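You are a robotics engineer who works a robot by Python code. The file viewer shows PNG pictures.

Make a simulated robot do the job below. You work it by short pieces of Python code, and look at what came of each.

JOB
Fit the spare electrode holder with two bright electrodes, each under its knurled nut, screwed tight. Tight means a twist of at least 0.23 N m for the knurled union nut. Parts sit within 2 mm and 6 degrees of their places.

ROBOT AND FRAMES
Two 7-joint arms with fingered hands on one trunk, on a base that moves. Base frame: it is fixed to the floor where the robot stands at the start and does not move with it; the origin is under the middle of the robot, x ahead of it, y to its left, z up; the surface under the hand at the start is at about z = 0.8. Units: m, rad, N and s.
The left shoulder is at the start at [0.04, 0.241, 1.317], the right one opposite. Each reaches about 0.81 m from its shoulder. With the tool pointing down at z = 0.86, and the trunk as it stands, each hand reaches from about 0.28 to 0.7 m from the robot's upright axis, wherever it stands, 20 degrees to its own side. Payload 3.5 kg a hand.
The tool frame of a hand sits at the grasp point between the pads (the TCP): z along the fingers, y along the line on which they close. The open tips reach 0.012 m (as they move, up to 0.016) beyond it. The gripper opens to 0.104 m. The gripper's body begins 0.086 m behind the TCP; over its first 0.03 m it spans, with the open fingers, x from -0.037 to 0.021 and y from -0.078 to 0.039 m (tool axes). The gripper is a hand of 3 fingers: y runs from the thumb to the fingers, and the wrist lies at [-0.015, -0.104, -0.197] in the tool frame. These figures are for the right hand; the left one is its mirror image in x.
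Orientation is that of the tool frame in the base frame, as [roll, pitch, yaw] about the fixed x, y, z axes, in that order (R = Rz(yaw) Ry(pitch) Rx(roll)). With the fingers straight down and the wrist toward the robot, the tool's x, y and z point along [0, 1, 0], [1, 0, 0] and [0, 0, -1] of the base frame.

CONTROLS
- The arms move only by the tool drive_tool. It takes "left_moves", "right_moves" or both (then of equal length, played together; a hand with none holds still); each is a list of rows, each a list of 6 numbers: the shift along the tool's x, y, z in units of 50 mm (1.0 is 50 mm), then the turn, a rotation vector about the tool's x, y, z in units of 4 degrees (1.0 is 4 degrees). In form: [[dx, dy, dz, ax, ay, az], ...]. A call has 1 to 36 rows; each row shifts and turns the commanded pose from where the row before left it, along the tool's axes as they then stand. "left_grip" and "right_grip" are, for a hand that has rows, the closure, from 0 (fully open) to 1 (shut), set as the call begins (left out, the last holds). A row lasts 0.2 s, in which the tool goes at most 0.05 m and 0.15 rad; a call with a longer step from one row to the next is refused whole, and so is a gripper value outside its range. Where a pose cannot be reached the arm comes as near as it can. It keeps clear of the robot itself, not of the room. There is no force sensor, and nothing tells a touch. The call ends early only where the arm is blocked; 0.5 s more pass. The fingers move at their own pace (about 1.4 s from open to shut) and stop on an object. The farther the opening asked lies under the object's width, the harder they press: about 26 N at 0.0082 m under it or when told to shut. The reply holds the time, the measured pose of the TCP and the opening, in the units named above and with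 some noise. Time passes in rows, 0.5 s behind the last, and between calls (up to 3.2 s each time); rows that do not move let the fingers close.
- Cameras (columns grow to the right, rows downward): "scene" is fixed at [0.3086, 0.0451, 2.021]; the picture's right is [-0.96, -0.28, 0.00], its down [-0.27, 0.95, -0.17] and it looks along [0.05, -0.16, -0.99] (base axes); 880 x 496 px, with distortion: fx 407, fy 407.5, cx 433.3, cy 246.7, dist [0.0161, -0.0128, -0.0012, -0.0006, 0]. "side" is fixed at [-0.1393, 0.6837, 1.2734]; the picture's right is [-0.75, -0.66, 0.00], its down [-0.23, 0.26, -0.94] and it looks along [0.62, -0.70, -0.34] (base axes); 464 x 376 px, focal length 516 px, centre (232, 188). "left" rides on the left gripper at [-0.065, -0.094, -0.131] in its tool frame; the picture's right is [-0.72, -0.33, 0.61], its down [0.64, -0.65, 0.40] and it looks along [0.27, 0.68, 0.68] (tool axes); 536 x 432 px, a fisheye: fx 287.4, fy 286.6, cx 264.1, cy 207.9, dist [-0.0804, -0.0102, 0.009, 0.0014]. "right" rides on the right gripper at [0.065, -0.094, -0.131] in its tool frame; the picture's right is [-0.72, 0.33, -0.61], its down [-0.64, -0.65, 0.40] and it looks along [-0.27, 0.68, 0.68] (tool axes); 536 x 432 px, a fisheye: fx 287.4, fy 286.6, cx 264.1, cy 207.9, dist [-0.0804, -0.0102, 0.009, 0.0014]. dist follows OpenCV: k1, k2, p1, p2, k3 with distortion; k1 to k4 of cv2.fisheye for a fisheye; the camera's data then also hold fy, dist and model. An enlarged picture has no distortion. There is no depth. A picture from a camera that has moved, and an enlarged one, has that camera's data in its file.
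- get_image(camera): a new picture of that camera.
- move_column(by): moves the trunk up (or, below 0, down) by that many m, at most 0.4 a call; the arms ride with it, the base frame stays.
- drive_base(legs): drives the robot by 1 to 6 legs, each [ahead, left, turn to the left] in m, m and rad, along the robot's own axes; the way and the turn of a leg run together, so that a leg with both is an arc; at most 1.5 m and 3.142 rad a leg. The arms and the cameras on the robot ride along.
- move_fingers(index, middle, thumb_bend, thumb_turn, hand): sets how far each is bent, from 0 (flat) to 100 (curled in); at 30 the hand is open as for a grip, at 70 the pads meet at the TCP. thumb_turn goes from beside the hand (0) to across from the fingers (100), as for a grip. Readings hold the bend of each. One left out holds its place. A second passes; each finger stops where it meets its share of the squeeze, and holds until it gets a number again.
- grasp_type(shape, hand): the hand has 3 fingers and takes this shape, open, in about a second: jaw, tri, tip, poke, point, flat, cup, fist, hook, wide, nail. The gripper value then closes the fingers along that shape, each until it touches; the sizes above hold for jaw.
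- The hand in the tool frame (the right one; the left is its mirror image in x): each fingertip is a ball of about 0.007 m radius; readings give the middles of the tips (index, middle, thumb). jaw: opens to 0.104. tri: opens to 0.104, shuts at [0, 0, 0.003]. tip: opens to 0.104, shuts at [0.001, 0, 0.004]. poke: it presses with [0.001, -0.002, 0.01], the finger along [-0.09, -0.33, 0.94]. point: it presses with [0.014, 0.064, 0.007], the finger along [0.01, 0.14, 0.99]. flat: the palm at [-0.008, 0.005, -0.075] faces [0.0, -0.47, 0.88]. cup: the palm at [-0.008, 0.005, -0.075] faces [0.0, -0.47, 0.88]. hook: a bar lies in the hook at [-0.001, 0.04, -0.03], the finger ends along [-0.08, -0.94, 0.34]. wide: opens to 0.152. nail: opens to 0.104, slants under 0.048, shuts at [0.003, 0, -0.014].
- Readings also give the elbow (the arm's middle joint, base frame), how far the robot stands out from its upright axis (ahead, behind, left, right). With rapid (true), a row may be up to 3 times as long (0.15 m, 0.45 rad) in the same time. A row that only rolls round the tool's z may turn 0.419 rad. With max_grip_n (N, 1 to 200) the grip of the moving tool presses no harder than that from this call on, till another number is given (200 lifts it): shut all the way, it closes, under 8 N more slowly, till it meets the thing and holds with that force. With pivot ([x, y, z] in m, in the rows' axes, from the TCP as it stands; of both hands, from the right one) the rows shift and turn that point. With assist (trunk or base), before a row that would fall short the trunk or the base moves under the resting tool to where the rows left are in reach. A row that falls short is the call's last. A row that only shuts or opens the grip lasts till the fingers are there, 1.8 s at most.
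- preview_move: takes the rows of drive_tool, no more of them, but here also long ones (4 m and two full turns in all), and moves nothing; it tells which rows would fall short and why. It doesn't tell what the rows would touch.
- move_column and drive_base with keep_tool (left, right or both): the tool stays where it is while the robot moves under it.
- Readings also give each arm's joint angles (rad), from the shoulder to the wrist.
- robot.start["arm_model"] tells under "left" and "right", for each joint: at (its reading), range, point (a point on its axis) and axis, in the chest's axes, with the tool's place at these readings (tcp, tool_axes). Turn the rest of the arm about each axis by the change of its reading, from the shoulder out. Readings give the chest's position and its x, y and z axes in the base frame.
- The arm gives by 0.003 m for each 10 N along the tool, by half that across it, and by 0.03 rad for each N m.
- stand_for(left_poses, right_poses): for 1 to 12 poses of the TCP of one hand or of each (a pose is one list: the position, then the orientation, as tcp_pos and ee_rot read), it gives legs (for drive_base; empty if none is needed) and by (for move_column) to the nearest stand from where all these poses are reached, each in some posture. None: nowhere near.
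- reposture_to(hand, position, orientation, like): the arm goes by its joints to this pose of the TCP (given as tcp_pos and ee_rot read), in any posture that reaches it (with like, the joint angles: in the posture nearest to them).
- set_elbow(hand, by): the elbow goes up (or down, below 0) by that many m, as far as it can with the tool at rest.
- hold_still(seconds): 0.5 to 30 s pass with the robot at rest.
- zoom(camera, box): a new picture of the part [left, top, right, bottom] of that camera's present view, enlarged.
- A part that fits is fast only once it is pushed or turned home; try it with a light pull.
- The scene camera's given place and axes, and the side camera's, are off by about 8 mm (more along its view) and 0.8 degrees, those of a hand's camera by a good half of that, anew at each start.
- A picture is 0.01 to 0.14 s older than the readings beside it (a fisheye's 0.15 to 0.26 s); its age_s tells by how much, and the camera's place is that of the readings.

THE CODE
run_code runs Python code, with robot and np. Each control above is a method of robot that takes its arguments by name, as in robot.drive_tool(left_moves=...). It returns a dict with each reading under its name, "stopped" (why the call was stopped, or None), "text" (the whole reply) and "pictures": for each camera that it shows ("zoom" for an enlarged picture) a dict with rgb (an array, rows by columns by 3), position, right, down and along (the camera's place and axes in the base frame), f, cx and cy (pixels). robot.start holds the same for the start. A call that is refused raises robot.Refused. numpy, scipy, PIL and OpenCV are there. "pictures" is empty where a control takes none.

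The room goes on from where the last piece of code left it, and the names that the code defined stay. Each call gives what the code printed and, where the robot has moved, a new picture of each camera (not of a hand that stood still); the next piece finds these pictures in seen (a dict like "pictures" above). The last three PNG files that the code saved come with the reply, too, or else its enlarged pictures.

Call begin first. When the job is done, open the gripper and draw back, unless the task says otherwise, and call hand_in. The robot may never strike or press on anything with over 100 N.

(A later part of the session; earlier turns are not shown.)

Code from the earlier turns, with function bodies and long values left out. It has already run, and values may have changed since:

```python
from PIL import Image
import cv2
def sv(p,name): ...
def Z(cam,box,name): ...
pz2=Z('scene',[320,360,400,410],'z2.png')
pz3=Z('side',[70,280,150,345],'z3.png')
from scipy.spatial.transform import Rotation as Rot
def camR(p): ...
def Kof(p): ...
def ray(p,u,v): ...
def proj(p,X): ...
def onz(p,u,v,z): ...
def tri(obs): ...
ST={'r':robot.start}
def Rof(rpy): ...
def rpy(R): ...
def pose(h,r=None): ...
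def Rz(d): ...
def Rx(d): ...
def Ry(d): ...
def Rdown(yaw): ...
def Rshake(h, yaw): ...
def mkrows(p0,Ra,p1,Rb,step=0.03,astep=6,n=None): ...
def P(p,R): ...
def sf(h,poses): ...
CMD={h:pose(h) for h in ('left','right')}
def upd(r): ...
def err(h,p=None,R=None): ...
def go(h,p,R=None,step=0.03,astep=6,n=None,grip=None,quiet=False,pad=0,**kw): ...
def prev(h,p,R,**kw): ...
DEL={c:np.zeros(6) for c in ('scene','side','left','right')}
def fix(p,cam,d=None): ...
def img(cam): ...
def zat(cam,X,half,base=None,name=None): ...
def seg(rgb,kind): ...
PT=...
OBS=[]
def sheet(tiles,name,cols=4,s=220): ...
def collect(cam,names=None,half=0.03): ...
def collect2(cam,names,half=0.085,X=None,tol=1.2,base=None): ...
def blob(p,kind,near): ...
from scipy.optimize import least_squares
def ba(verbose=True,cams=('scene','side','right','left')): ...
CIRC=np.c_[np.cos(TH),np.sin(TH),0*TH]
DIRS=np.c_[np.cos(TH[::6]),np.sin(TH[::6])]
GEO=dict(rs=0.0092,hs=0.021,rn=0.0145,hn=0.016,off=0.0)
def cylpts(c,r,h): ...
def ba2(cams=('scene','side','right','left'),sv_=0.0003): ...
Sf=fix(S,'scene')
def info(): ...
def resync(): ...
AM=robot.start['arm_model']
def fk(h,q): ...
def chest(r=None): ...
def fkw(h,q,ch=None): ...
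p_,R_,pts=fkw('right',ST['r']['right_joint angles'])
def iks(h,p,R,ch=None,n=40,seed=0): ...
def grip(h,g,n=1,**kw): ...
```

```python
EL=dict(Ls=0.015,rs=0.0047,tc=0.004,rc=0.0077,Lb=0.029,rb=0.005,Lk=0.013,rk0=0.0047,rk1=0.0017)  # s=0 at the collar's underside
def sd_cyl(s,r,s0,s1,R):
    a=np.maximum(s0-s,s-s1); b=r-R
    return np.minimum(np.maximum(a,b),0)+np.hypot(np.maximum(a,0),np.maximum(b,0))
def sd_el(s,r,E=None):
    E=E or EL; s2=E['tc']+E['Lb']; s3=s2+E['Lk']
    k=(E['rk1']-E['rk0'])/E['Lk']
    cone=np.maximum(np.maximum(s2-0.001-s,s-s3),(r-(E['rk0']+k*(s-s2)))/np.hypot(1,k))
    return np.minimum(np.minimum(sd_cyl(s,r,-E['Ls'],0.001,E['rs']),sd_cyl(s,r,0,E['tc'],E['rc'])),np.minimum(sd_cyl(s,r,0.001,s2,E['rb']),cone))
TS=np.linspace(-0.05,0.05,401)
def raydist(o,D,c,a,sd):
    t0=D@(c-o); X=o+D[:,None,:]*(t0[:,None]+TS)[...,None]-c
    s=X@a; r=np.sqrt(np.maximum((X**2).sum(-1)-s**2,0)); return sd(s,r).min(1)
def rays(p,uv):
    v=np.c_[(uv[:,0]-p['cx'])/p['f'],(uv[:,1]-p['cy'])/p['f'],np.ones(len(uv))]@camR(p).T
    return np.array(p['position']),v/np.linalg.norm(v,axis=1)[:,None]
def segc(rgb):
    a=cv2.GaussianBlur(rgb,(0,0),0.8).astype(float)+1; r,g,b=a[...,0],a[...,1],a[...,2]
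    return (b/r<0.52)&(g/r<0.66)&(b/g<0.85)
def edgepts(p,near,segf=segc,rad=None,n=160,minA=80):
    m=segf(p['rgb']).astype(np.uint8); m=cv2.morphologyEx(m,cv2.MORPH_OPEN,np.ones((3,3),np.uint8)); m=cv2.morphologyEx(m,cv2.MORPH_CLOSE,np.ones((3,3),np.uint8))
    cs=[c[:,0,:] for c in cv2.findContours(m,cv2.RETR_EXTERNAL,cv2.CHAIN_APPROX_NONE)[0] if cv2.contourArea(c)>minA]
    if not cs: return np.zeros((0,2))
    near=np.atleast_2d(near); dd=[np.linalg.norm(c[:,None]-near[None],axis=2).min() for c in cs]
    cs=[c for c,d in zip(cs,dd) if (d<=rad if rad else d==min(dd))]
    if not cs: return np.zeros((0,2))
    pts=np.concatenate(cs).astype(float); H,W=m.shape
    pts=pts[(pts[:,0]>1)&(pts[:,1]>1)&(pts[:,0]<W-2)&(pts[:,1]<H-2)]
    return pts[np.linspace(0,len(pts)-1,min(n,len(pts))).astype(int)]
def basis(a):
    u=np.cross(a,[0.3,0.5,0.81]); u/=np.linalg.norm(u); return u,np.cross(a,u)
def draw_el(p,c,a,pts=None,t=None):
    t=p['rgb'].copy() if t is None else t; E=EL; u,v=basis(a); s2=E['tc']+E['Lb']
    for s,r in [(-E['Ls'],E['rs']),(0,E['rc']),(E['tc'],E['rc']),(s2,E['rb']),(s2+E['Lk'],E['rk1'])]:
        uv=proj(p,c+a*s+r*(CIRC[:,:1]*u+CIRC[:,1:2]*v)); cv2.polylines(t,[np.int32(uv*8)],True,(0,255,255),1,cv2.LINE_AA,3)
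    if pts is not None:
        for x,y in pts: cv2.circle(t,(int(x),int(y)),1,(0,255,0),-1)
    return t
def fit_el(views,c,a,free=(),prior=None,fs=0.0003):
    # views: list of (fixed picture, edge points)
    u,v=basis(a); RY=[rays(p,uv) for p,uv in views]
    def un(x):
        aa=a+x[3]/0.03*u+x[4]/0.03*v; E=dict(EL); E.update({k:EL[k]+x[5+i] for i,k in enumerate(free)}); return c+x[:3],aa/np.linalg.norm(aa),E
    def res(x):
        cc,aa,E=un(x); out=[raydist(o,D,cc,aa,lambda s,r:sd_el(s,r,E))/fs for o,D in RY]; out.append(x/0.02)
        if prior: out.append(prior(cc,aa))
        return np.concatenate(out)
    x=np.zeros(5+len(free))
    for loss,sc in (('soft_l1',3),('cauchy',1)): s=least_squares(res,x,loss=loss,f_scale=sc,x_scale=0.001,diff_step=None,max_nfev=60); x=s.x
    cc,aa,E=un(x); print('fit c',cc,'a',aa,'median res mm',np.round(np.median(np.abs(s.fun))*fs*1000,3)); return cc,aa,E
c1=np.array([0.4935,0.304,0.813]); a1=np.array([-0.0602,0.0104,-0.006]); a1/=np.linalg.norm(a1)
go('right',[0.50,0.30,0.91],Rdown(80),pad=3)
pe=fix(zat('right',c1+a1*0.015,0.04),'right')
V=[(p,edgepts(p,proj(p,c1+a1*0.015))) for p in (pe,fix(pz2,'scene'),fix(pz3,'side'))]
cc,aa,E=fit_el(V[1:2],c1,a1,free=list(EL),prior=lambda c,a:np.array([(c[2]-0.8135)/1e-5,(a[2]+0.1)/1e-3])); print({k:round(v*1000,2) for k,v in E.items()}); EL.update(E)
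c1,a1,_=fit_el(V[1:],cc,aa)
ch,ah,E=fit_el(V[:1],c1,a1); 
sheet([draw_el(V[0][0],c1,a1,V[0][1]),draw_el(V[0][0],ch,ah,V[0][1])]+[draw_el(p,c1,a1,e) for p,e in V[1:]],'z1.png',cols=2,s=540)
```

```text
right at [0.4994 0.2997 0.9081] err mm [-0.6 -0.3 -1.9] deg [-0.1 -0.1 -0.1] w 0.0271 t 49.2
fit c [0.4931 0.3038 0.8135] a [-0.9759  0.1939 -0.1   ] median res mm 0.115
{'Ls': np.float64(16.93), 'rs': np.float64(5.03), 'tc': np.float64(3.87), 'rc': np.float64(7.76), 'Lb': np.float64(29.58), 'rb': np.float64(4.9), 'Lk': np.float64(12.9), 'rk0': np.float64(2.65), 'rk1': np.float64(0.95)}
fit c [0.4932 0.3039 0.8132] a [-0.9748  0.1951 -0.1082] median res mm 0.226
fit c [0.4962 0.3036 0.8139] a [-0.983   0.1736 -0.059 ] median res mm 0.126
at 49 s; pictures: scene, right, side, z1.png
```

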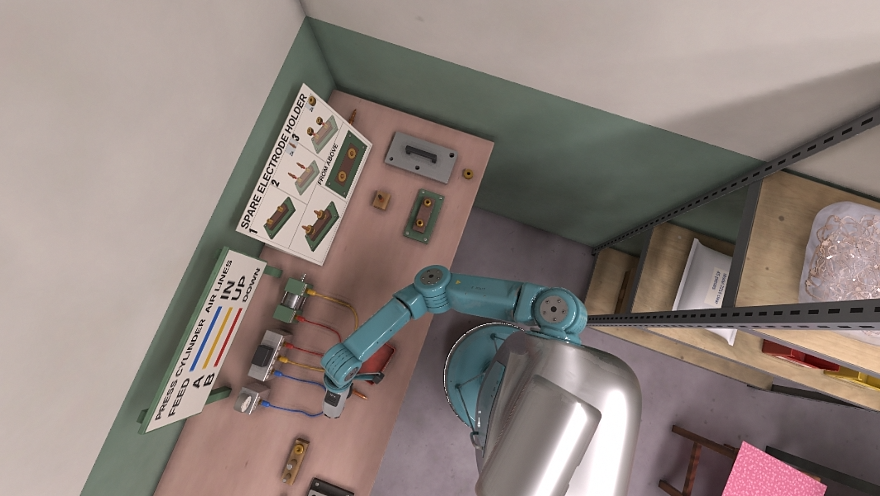

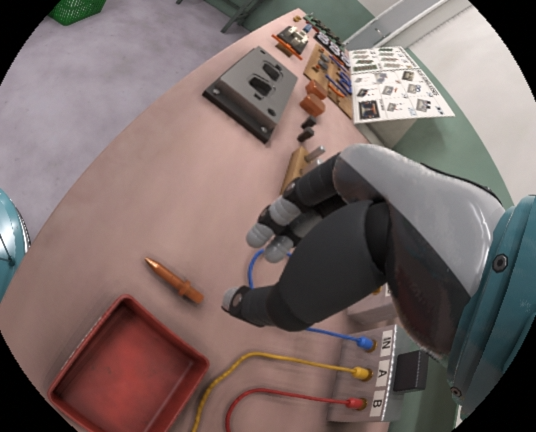

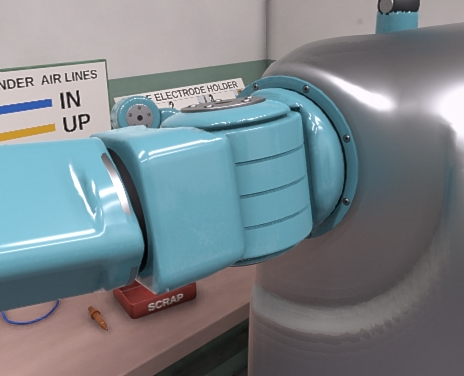

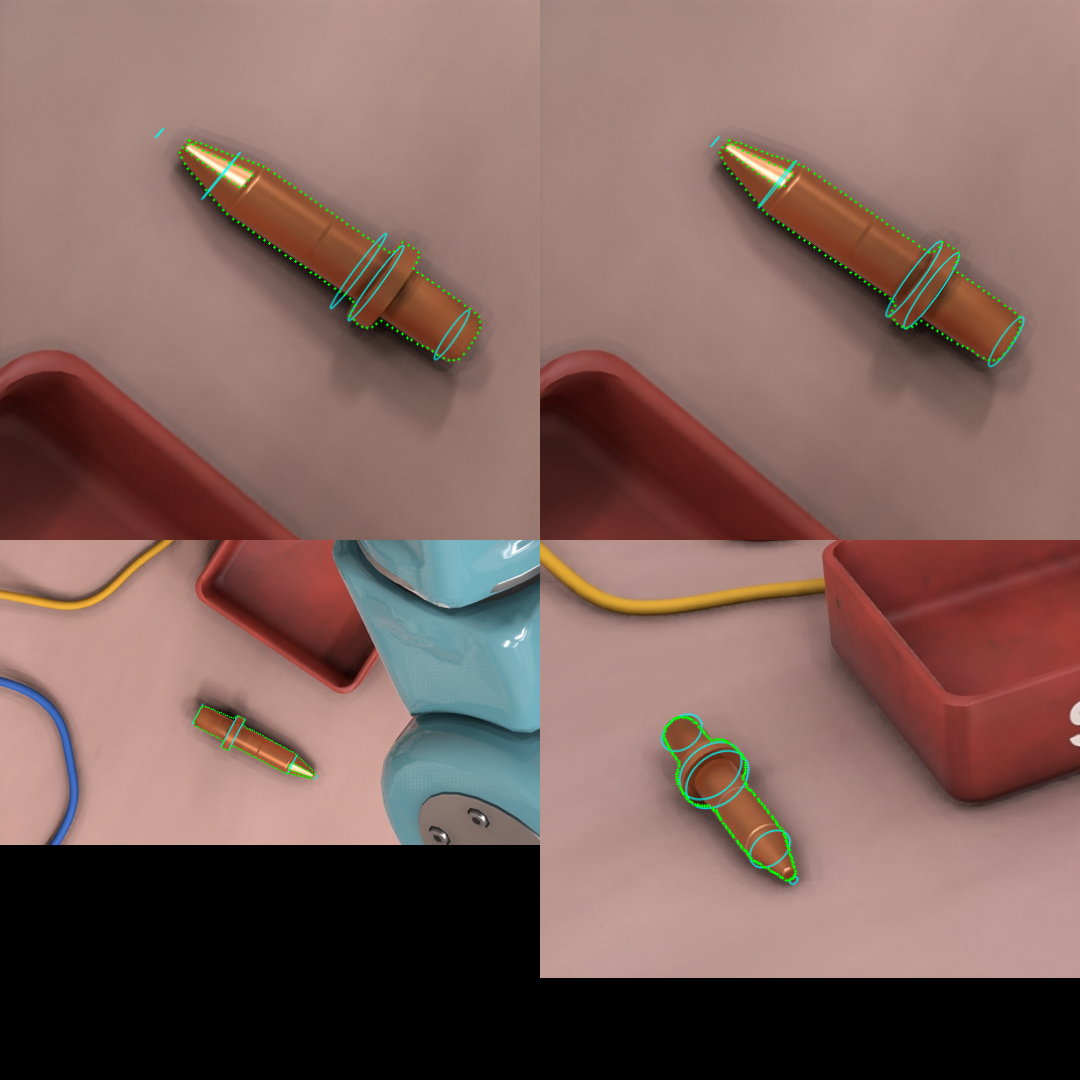

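```python
EL.update(Ls=0.0165,rs=0.005,tc=0.004,rc=0.008,Lb=0.028,rb=0.005,Lk=0.012,rk0=0.005,rk1=0.0015)
def sd_el(s,r,E=None):
    E=E or EL; s2=E['tc']+E['Lb']; s3=s2+E['Lk']
    k=(E['rk1']-E['rk0'])/E['Lk']
    body=np.maximum(sd_cyl(s,r,0.001,s3,E['rb']),(r-(E['rk0']+k*(s-s2)))/np.hypot(1,k))
    sh=np.maximum(sd_cyl(s,r,-E['Ls'],0.001,E['rs']),((r-E['rs']+0.001)-(s+E['Ls']))/1.414)
    return np.minimum(np.minimum(sh,sd_cyl(s,r,0,E['tc'],E['rc'])),body)
def segc(rgb):
    a=cv2.GaussianBlur(rgb,(0,0),0.8).astype(float)+1; r,g,b=a[...,0],a[...,1],a[...,2]
    return ((b/r<0.52)&(g/r<0.66)&(b/g<0.85))|((r>190)&(b/g<0.85))
V=[(p,edgepts(p,proj(p,c1+a1*0.015),n=300)) for p in (pe,fix(pz2,'scene'),fix(pz3,'side'))]
ch,ah,E=fit_el(V[:1],ch,ah,free=['Ls','rs','tc','rc','Lb','Lk','rk1'],prior=lambda c,a:np.array([(a[2]+0.1)/3e-3])); print({k:round(float(v)*1000,2) for k,v in E.items()})
EL0=dict(EL); EL.update(E)
cs_,as_,E2=fit_el(V[1:],c1,a1,free=['Ls','rs','tc','rc','Lb','Lk','rk1','rb']); print({k:round(float(v)*1000,2) for k,v in E2.items()})
Image.fromarray(draw_el(pe,ch,ah,V[0][1])).save('z1.png')
```

```text
fit c [0.4964 0.3034 0.8144] a [-0.9774  0.1864 -0.1   ] median res mm 0.084
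{'Ls': 16.64, 'rs': 4.91, 'tc': 3.54, 'rc': 7.78, 'Lb': 28.14, 'rb': 5.0, 'Lk': 13.05, 'rk0': 5.0, 'rk1': 1.51}
fit c [0.4941 0.3039 0.8136] a [-0.975   0.1877 -0.1188] median res mm 0.162
{'Ls': 16.2, 'rs': 4.62, 'tc': 4.47, 'rc': 7.69, 'Lb': 26.56, 'rb': 4.75, 'Lk': 14.05, 'rk0': 5.0, 'rk1': 1.37}
at 49 s; pictures: z1.png
```

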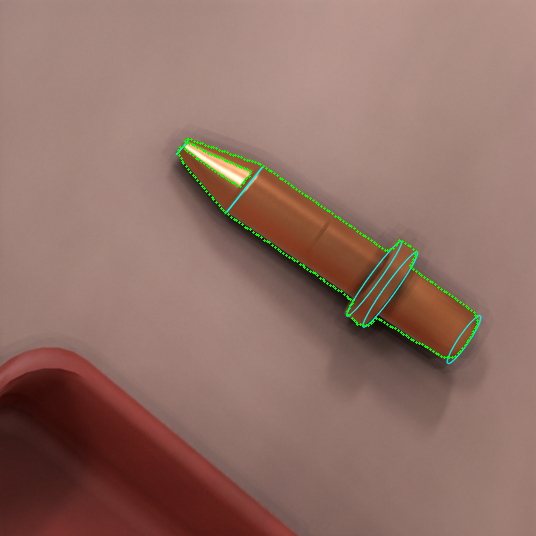

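```python
def goc(h,p,R=None,it=2,tol=0.25,**kw):
    p=np.array(p,float); R=TG.get(h,CMD[h])[1] if R is None else R
    pm,Rm=pose(h); off=CMD[h][0]-pm
    if np.linalg.norm(off)>0.004: off=off*0
    go(h,p+off,R,quiet=True,pad=1,**kw); kw={k:v for k,v in kw.items() if k=='max_grip_n'}
    for i in range(it):
        e,ea=err(h,p,R)
        if np.linalg.norm(e)<tol and np.linalg.norm(ea)<0.3: break
        if np.linalg.norm(e)>6: print('big error'); break
        go(h,CMD[h][0]-e/1000,Rot.from_rotvec(-np.radians(ea)*(np.linalg.norm(ea)>0.3)).as_matrix()@CMD[h][1],quiet=True,pad=1)
    TG[h]=(p,R); e,ea=err(h,p,R); print(h,'at',pose(h)[0],'err',e.round(1),ea.round(1),'w',ST['r'][h+'_width'],'elbow',ST['r'][h+'_elbow'])
TG={}
def yaw_for(a): return np.degrees(np.arctan2(a[1],a[0]))-90   # tool x along a
g=ch+ah*0.0215; y1=yaw_for(ah); print(g,y1)
goc('right',[g[0],g[1],0.845],Rdown(y1))
def look_el(cam,c,a,half=0.04,rad=25,n=250):
    p=zat(cam,c+a*0.015,half)
    if p is None: return None
    p=fix(p,cam); return p,edgepts(p,proj(p,[c+a*s for s in np.linspace(-0.016,0.044,13)]),rad=rad,n=n)
v=look_el('right',ch,ah)
c2,a2,_=fit_el([v],ch,ah,prior=lambda c,a:np.array([(a[2]+0.1)/3e-3]))
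c3,a3,_=fit_el([v,V[0]],ch,ah)
Image.fromarray(draw_el(v[0],c2,a2,v[1])).save('z1.png')
```

```text
[0.4754 0.3074 0.8123] 79.20285174635336
right at [0.4751 0.3078 0.8451] err [-0.3  0.4  0.1] [-0.1 -0.   0.3] w 0.0271 elbow [0.3225, -0.0285, 0.9922]
fit c [0.4961 0.3045 0.8132] a [-0.9767  0.1899 -0.1002] median res mm 0.077
fit c [0.4953 0.3024 0.8172] a [-0.977   0.1893 -0.0984] median res mm 0.158
at 51 s; pictures: scene, right, side, z1.png
```

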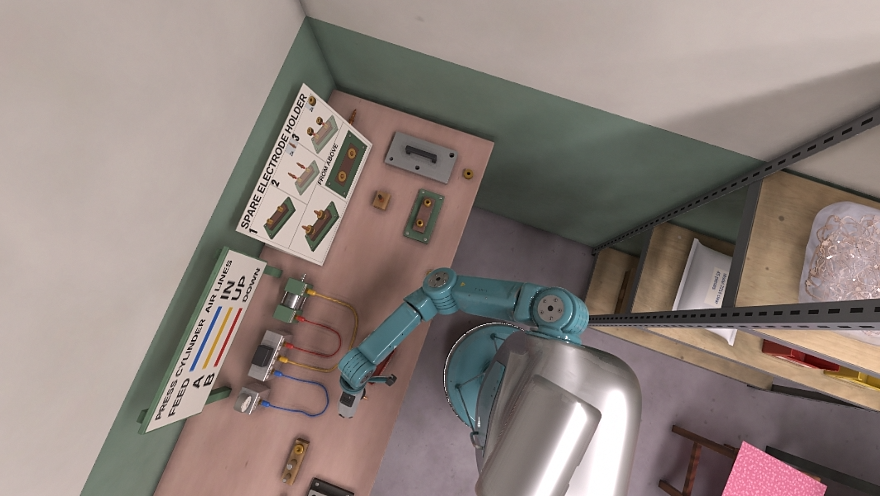

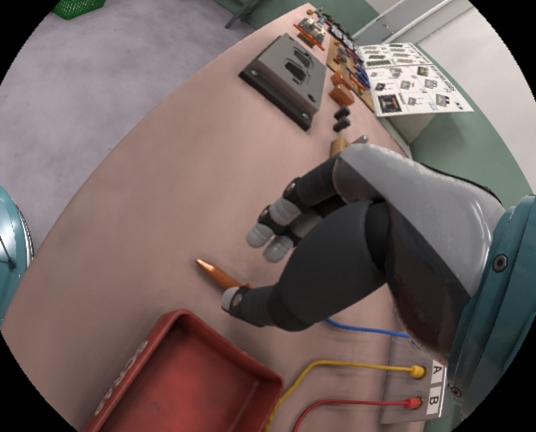

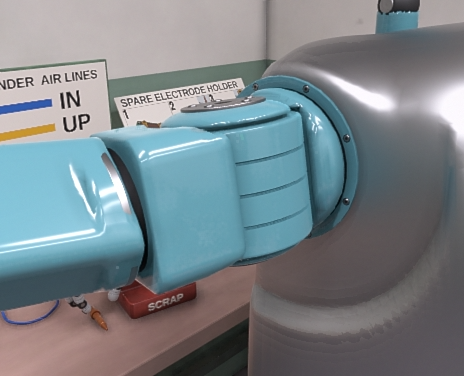

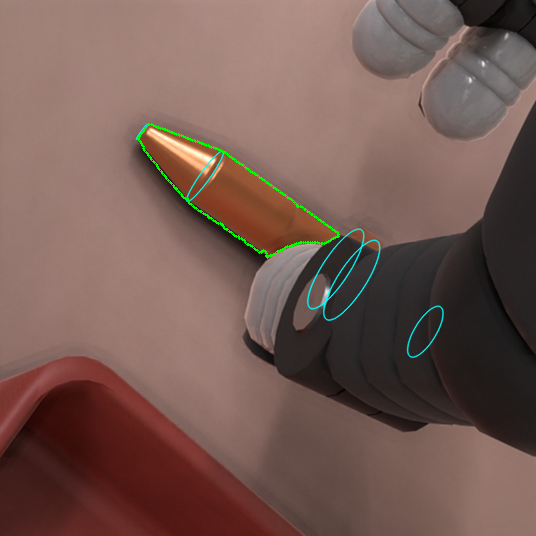

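```python
g=np.array([0.4748,0.3076,0.0])
goc('right',[g[0],g[1],0.826])
print(ST['r']['right_fingertips'])
def tips(h):
    p,R=pose(h); return p+np.array(ST['r'][h+'_fingertips'])@R.T
def draw_tips(p,h,t=None):
    t=p['rgb'].copy() if t is None else t
    for X in tips(h):
        uv=proj(p,X); rr=0.007*p['f']/((X-p['position'])@p['along']); cv2.circle(t,tuple(np.int32(uv*8)),int(rr*8),(255,0,255),1,cv2.LINE_AA,3)
    return t
def two(X,h='right',cams=('side','right'),half=0.035,name='z1.png',tipsOn=True):
    ps=[]
    for c in cams:
        p=zat(c,X,half)
        if p is not None: ps.append(fix(p,c))
    sheet([draw_tips(p,h) if tipsOn else p['rgb'] for p in ps],name,cols=len(ps),s=540); return ps
ps=two([g[0],g[1],0.818])
```

```text
right at [0.4752 0.3076 0.825 ] err [ 0.4  0.  -1. ] [-0.1 -0.   0.3] w 0.0271 elbow [0.3186, -0.0271, 0.9831]
[[0.0077, 0.0227, 0.0047], [-0.0111, 0.0218, 0.0038], [0.0003, -0.0242, 0.0028]]
at 53 s; pictures: scene, right, side, z1.png
```

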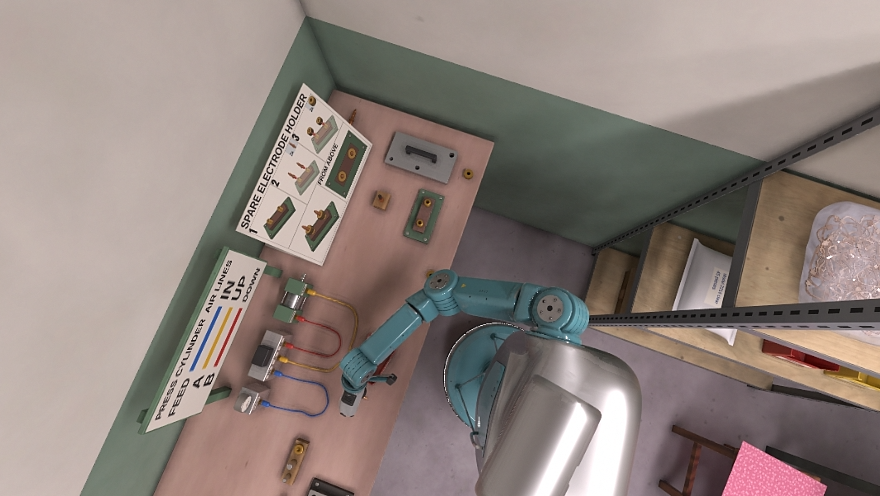

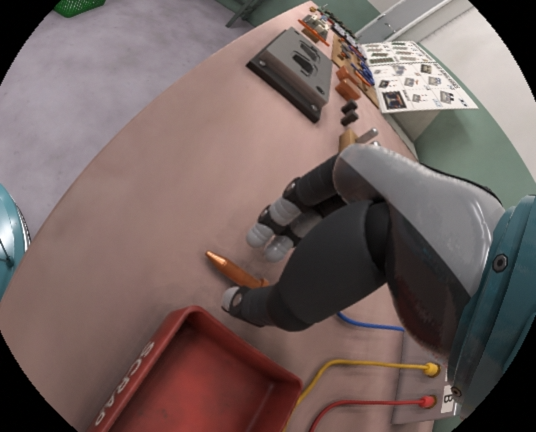

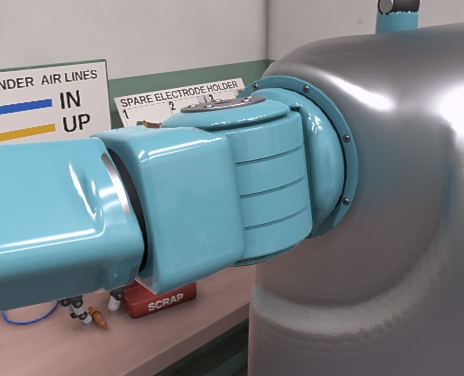

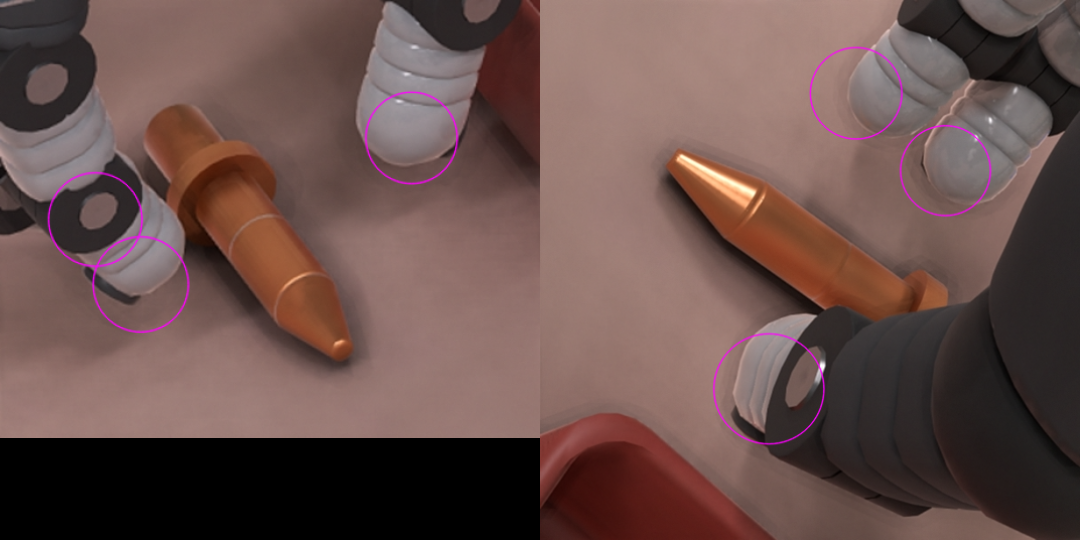

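```python
def stepdown(h,zmin,dz=0.0015,thr=1.0):
    e0=err(h)[0][2]; t0=np.array(ST['r'][h+'_fingertips'])
    while pose(h)[0][2]>zmin:
        go(h,CMD[h][0]-[0,0,dz],quiet=True,pad=1); e=err(h); dt=(np.array(ST['r'][h+'_fingertips'])-t0)*1000
        print(pose(h)[0],e[0].round(1),e[1].round(1),'tips d',dt.round(1).tolist())
        if e[0][2]-e0>thr or np.abs(dt).max()>0.8: print('touch'); return True
    return False
stepdown('right',0.812)
ps=two([g[0],g[1],0.814])
```

```text
[0.4759 0.3076 0.824 ] [-0.5 -0.1 -0.5] [-0.1 -0.   0.3] tips d [[0.0, 0.0, 0.0], [0.0, 0.0, 0.0], [0.0, 0.0, 0.0]]
[0.4761 0.3071 0.821 ] [-0.3 -0.6 -2. ] [-0.1 -0.   0.3] tips d [[0.0, 0.0, 0.0], [0.0, 0.0, 0.0], [0.0, 0.0, 0.0]]
[0.4762 0.3084 0.8208] [-0.2  0.7 -0.7] [-0.1 -0.   0.3] tips d [[0.0, 0.0, 0.0], [0.0, 0.0, 0.0], [0.0, 0.0, 0.0]]
[0.476  0.3086 0.8192] [-0.4  0.9 -0.8] [-0.1 -0.   0.3] tips d [[0.0, 0.0, 0.0], [0.0, 0.0, 0.0], [0.0, 0.0, 0.0]]
[0.476  0.3074 0.8184] [-0.4 -0.3 -0.1] [-0.1 -0.   0.3] tips d [[0.0, 0.0, 0.0], [0.0, 0.0, 0.0], [0.0, 0.0, 0.0]]
[0.477  0.3078 0.8152] [ 0.6  0.1 -1.8] [-0.1 -0.   0.3] tips d [[0.0, 0.0, 0.0], [0.0, 0.0, 0.0], [0.0, 0.0, 0.0]]
[0.4747 0.308  0.8151] [-1.7  0.3 -0.4] [-0.1 -0.   0.3] tips d [[0.0, 0.0, 0.0], [0.0, 0.0, 0.0], [0.0, 0.0, 0.0]]
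[0.4762 0.3072 0.8131] [-0.2 -0.5 -0.9] [-0.1 -0.   0.3] tips d [[0.0, 0.0, 0.0], [0.0, 0.0, 0.0], [0.0, 0.0, 0.0]]
[0.4744 0.3069 0.8126] [-2.  -0.8  0.1] [-0.1 -0.   0.3] tips d [[-1.6, -0.9, -0.5], [0.0, 0.0, 0.0], [0.0, 0.0, 0.0]]
touch
at 58 s; pictures: scene, right, side, z1.png
```

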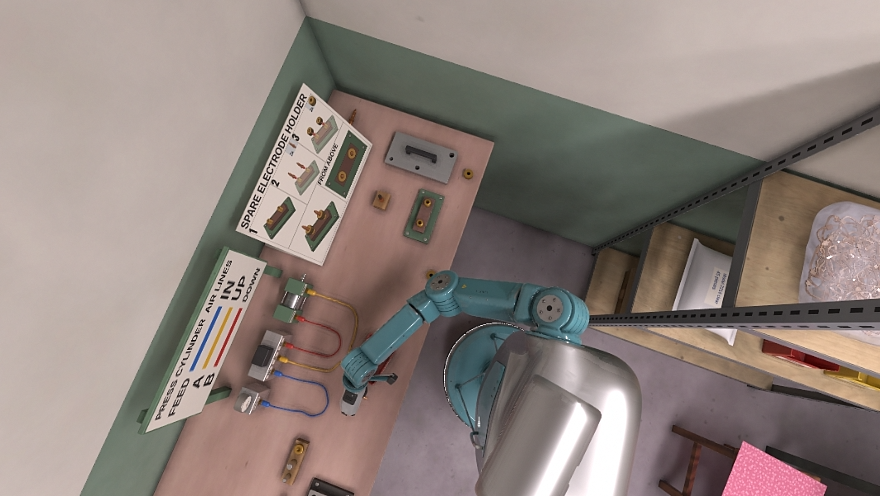

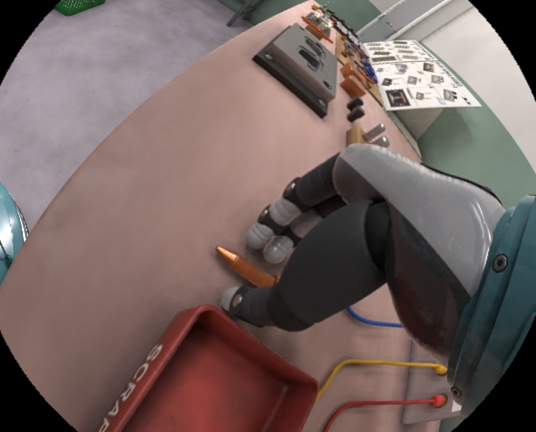

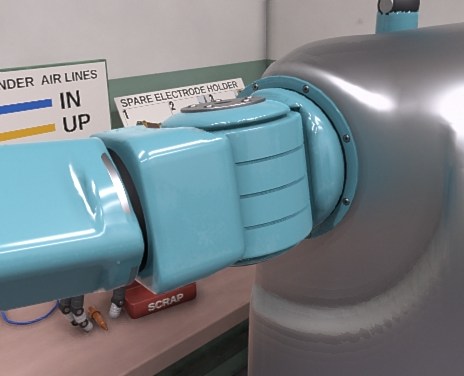

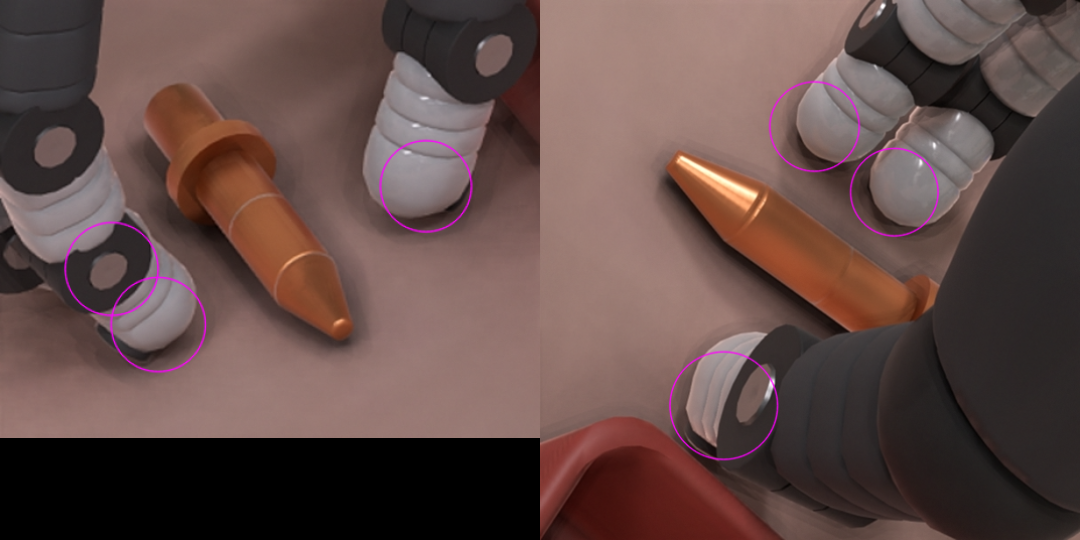

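```python
print(pose('right')[0])
grip('right',1.0,max_grip_n=10)
print(pose('right')[0])
ps=two([g[0],g[1],0.814],tipsOn=False)
```

```text
[0.4744 0.3069 0.8126]
grip 1.0 w 0.008 [[0.0069, 0.0068, 0.004], [-0.0103, 0.0089, 0.0029], [0.0009, -0.0161, 0.0032]] [70.0, 70.0, 64.0, 100.0]
[0.4744 0.3069 0.8127]
at 60 s; pictures: scene, right, side, z1.png
```

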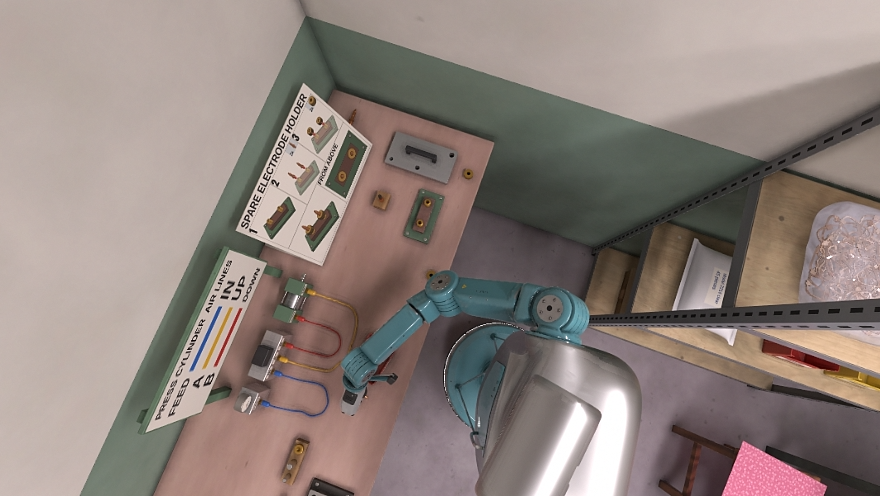

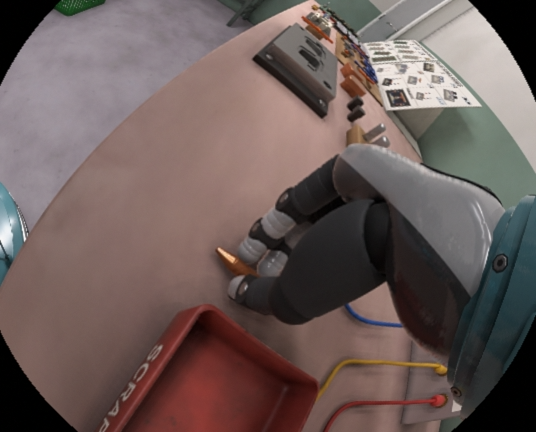

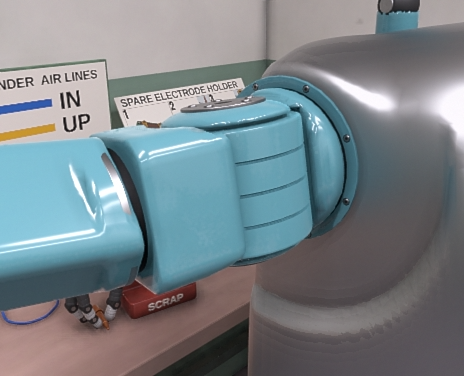

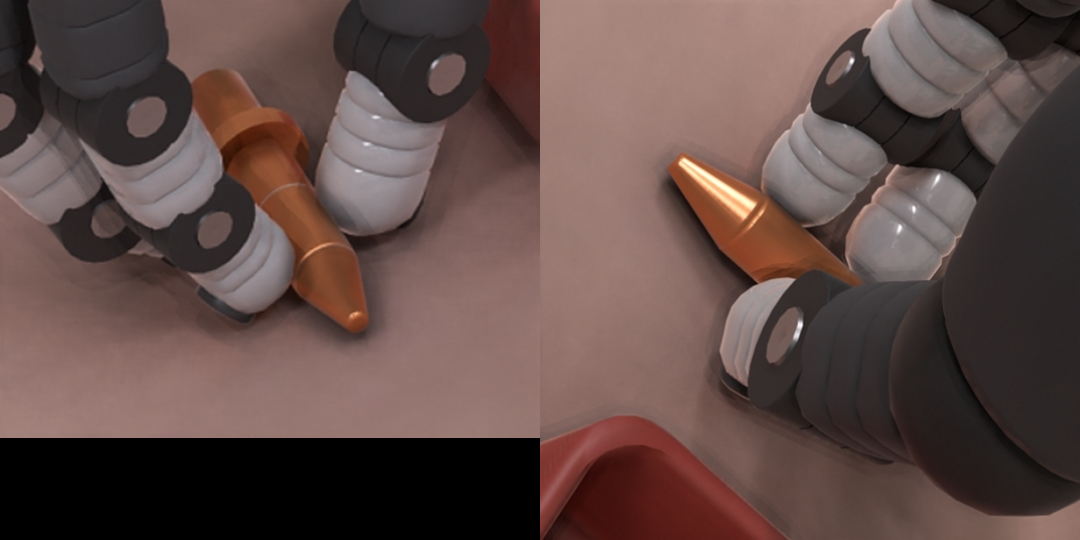

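```python
grip('right',1.0,n=3,max_grip_n=18)
go('right',CMD['right'][0]+[0,0,0.03],step=0.006,pad=2); print(ST['r']['right_fingertips'])
ps=two(pose('right')[0],tipsOn=False)
```

```text
grip 1.0 w 0.0056 [[0.0054, 0.0049, 0.0034], [-0.0109, 0.0071, 0.004], [-0.0002, -0.0112, 0.0023]] [71.0, 70.0, 66.0, 100.0]
right at [0.4752 0.3072 0.8437] err mm [-1.2 -0.5  1.2] deg [-0.1 -0.   0.3] w 0.0 t 62.6
[[0.0092, -0.0009, 0.003], [-0.0099, 0.0027, 0.0029], [-0.0014, -0.0007, 0.0009]]
at 63 s; pictures: scene, right, side, z1.png
```

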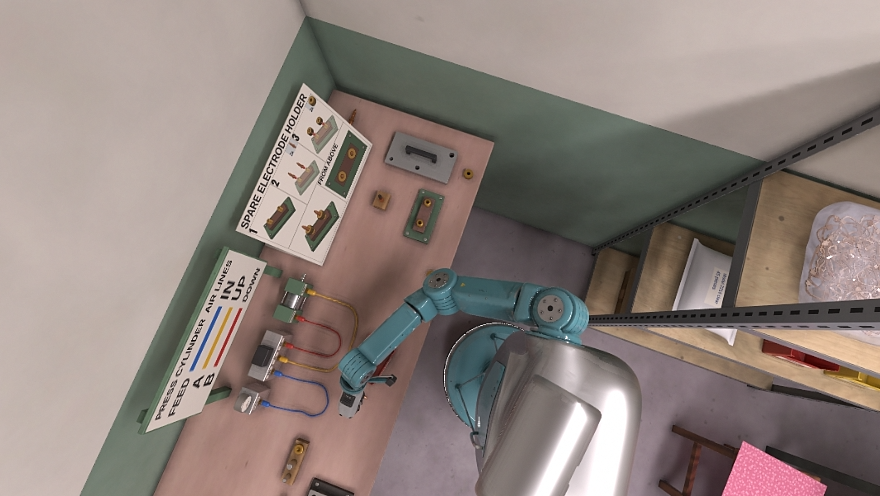

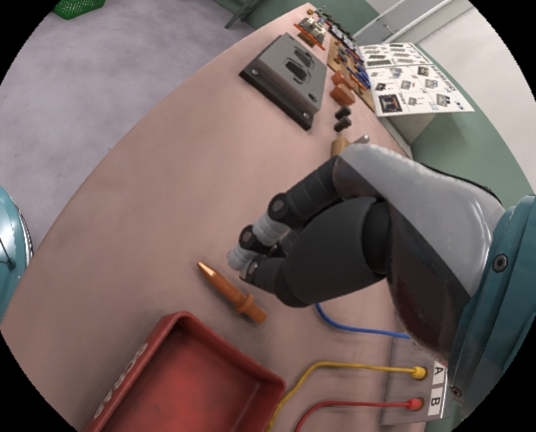

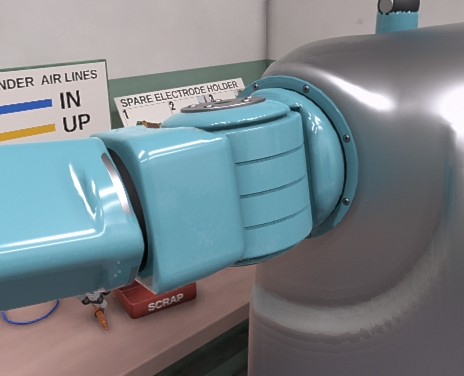

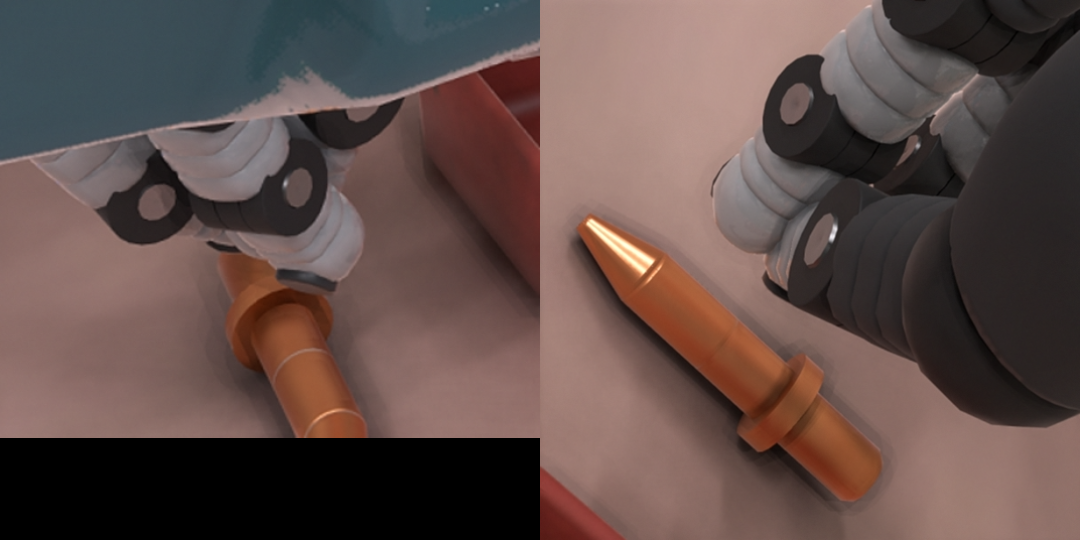

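```python
v=look_el('right',ch,ah)
c2,a2,_=fit_el([v],ch,ah,prior=lambda c,a:np.array([(a[2]+0.1)/3e-3]))
grip('right',0.5)
r=upd(robot.grasp_type(shape='nail',hand='right')); print(r['right_width'],r['right_fingertips'],r['right_bend'])
tl=[]
for gg in (0.5,0.7,0.8,0.9):
    grip('right',gg,max_grip_n=5)
    if gg in(0.7,0.9):
        for c in ('side','right'):
            p=fix(zat(c,pose('right')[0]+[0,0,0.005],0.04),c); tl.append(draw_tips(p,'right'))
sheet(tl,'z1.png',cols=2,s=500)
```

```text
fit c [0.4956 0.2965 0.8132] a [-0.9416  0.3216 -0.0997] median res mm 0.118
grip 0.5 w 0.0508 [[0.0066, 0.0328, 0.0037], [-0.0109, 0.0332, 0.0037], [-0.0004, -0.034, 0.0029]] [50.0, 50.0, 52.0, 100.0]
0.0926 [[0.0008, 0.0584, 0.0019], [-0.0093, -0.0022, -0.043], [0.0002, -0.0582, 0.0015]] [32.0, 91.0, 33.0, 97.0]
grip 0.5 w 0.0534 [[0.0007, 0.0306, -0.0108], [-0.0086, -0.0044, -0.0493], [0.0006, -0.033, -0.0095]] [59.0, 94.0, 38.0, 100.0]
grip 0.7 w 0.0303 [[0.0028, 0.0211, -0.0126], [-0.0096, -0.0034, -0.0481], [0.0019, -0.0239, -0.0155]] [71.0, 93.0, 50.0, 100.0]
grip 0.8 w 0.021 [[0.0036, 0.017, -0.0137], [-0.0096, -0.0034, -0.0481], [0.0022, -0.0185, -0.0161]] [72.0, 93.0, 50.0, 100.0]
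grip 0.9 w 0.0112 [[0.0031, 0.0118, -0.0145], [-0.0096, -0.0034, -0.0481], [0.0026, -0.0129, -0.0157]] [74.0, 93.0, 50.0, 100.0]
at 70 s; pictures: scene, right, side, z1.png
```

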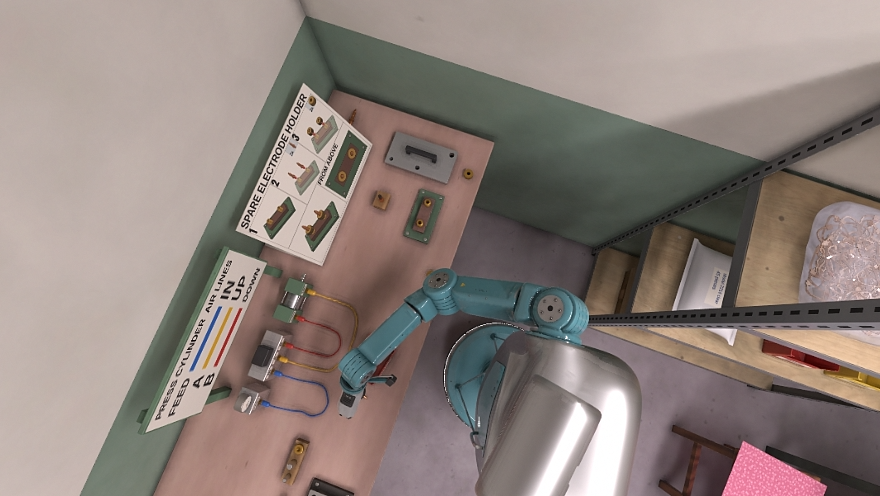

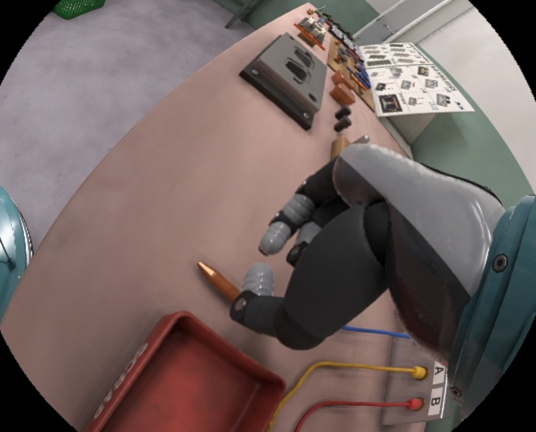

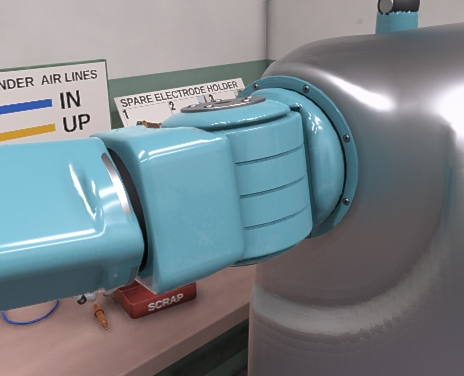

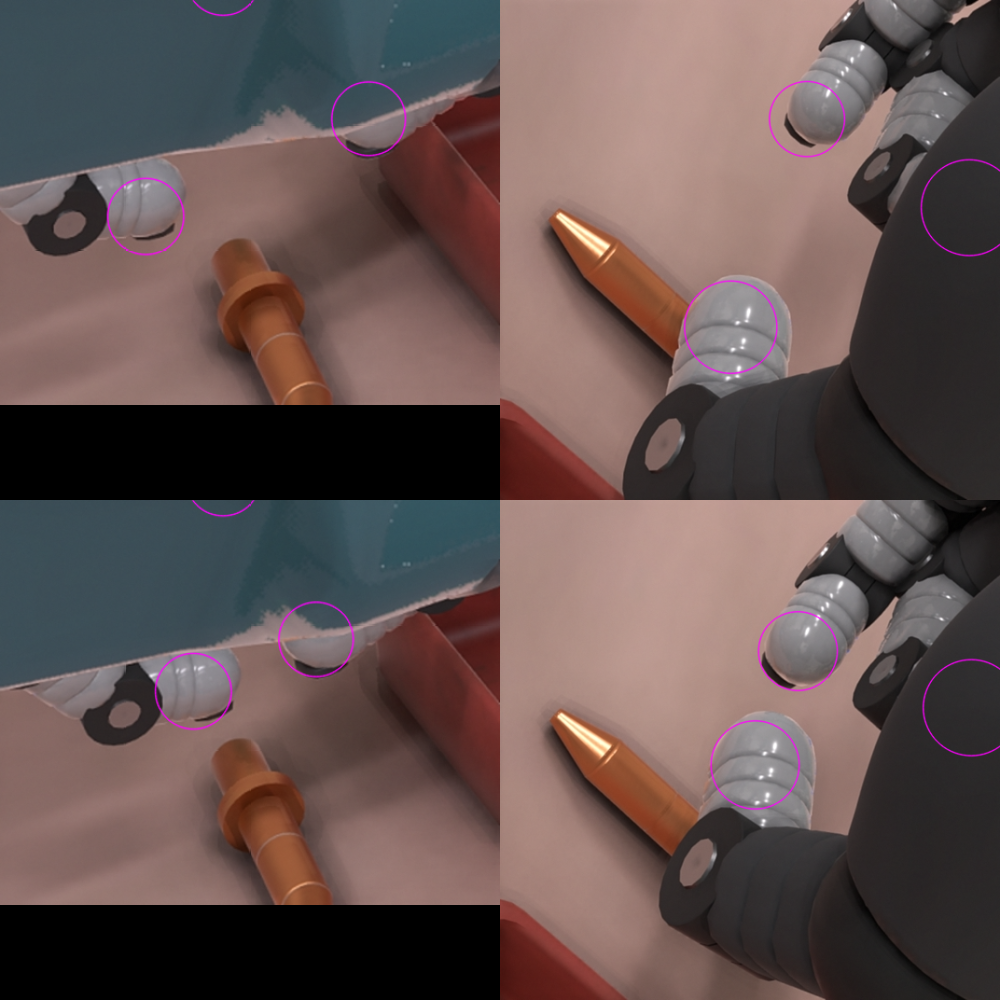

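```python
import inspect
ZT=0.8015
def ba2(cams=('scene','side','right','left'),sv_=0.0005,zt=ZT):
    ob=[o for o in OBS if o['ok'] and o['n']!='b4']; names=sorted({o['n'] for o in ob}); gk=['rs','hs','rn','hn']
    keyf=lambda o:(o['cam'],tuple(np.round(o['p']['position'],3)))
    views=sorted({keyf(o) for o in ob if o['cam'] in('left','right')}); vi={v:i for i,v in enumerate(views)}
    nc=6*len(cams); npn=nc+3*len(names); ng=npn+len(gk)
    x0=np.concatenate([DEL[c] for c in cams]+[PT[n] for n in names]+[[GEO[k] for k in gk]]+[np.zeros(3*len(views))])
    def res(x,raw=False):
        D={c:x[6*i:6*i+6] for i,c in enumerate(cams)}; X={n:x[nc+3*i:nc+3*i+3] for i,n in enumerate(names)}; G=dict(zip(gk,x[npn:ng])); out=[]
        V=x[ng:].reshape(-1,3)
        for o in ob:
            p=fix(o['p'],o['cam'],D[o['cam']]); c=X[o['n']]
            if keyf(o) in vi: c=c-V[vi[keyf(o)]]
            if o['n'][0]=='b':
                org,d=ray(p,*o['uv']); v=c-org; out.append((v-d*(v@d))/0.0005)
            else:
                k=o['n'][0]; uv=proj(p,cylpts(c,G['r'+k],G['h'+k])); sc=((c-p['position'])@p['along'])/p['f']
                out.append(((uv@DIRS.T).max(0)-(o['hull']@DIRS.T).max(0))*sc/0.0004)
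        if raw: return [float(np.sqrt((e**2).mean()))*0.4 for e in out],V
        for c in cams:
            s=(0.008,0.012) if c in('scene','side') else (0.004,0.007)
            out.append(D[c][:3]/s[0]); out.append(D[c][3:]/s[1])
        out.append([(X['sL'][2]-X['sR'][2])/0.0001,(X['nL'][2]-X['nR'][2])/0.0001,(X['b1'][2]-X['b2'][2])/0.0002,(X['b1'][2]-X['b3'][2])/0.0002,(X['nL'][2]-G['hn']/2-zt)/0.0003])
        out.append(V.ravel()/sv_)
        return np.concatenate(out)
    s=least_squares(res,x0,loss='soft_l1',f_scale=2,x_scale=0.001,max_nfev=30)
    x=s.x; sd=np.sqrt(np.diag(np.linalg.inv(s.jac.T@s.jac)))
    for i,c in enumerate(cams): DEL[c]=x[6*i:6*i+6]; print(c,(DEL[c][:3]*1000).round(1),np.degrees(DEL[c][3:]).round(2),'sd',(sd[6*i:6*i+3]*1000).round(1))
    for i,n in enumerate(names): PT[n]=x[nc+3*i:nc+3*i+3]; print(n,PT[n],(sd[nc+3*i:nc+3*i+3]*1000).round(1))
    GEO.update(zip(gk,x[npn:ng])); print(GEO)
    e,V=res(x,True); print('rms',np.round(e,2)); print((V*1000).round(1).tolist())
ba2()
p=fix(zat('right',pose('right')[0]+[0,0,0.005],0.04),'right'); Image.fromarray(draw_tips(p,'right')).save('z2.png')
grip('right',0.76)
c2=c2-[0,0,0.004]
v=look_el('right',c2,a2); vs=look_el('side',c2,a2)
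lie=lambda c,a:np.array([(a[2]+0.1)/3e-3,(c[2]-ZT-0.0079)/1e-4])
c2,a2,_=fit_el([v],c2,a2,prior=lie); c2s,a2s,_=fit_el([vs],c2,a2,prior=lie)
sheet([draw_el(v[0],c2,a2,v[1]),draw_el(vs[0],c2,a2,vs[1])],'z1.png',cols=2,s=540)
```

```text
scene [ -7.   -3.  -14.8] [ 0.87 -0.74 -0.06] sd [7.  6.5 5.4]
side [ 5.  -3.7 -8.3] [ 0.11 -0.59  0.86] sd [5.4 5.2 5.7]
right [ 4.2 -2.1  0.8] [ 0.41 -0.28 -0.15] sd [1.  0.8 1. ]
left [-0. -0. -0.] [-0.  0. -0.] sd [4. 4. 4.]
b1 [ 0.4236 -0.1789  0.8169] [0.5 0.5 0.9]
b2 [ 0.4817 -0.1826  0.8169] [0.6 0.6 0.9]
b3 [ 0.4149 -0.3191  0.8169] [0.5 0.6 0.9]
nL [ 0.3752 -0.0796  0.8093] [0.8 1.  0.4]
nR [ 0.3521 -0.4211  0.8093] [0.8 1.  0.4]
sL [ 0.4505 -0.217   0.8423] [0.4 0.4 0.9]
sR [ 0.4463 -0.2848  0.8423] [0.4 0.4 0.9]
{'rs': np.float64(0.009684045576153258), 'hs': np.float64(0.018170208495357224), 'rn': np.float64(0.014408953628764336), 'hn': np.float64(0.01538763664269475), 'off': 0.0}
rms [0.3  0.33 0.07 0.02 0.12 0.12 0.25 0.1  0.04 0.22 0.12 0.24 0.2  0.18 0.16 0.28 0.16 0.28 0.1  0.09 0.41 0.46 0.23 0.15 0.43 0.24 0.14 0.41 0.29 0.07 0.07
 0.19 0.16 0.15 0.1  0.13 0.34 0.46 0.19]
[[-0.3, 0.8, -0.1], [-0.3, -0.8, -0.2], [0.4, 0.6, 0.3], [0.4, -0.9, 0.2], [0.3, -0.5, 0.2], [0.3, 0.3, 0.2], [-0.4, -0.2, -0.4], [-0.4, 1.6, -0.5], [0.1, -0.4, 0.0]]
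grip 0.76 w 0.025 [[0.0025, 0.0205, -0.0144], [-0.0091, -0.0045, -0.0467], [0.003, -0.0212, -0.0149]] [71.0, 93.0, 50.0, 100.0]
fit c [0.496  0.2968 0.8094] a [-0.9398  0.3268 -0.1002] median res mm 0.128
fit c [0.4978 0.2977 0.8094] a [-0.9367  0.3289 -0.12  ] median res mm 0.238
at 71 s; pictures: scene, right, side, z2.png, z1.png
```

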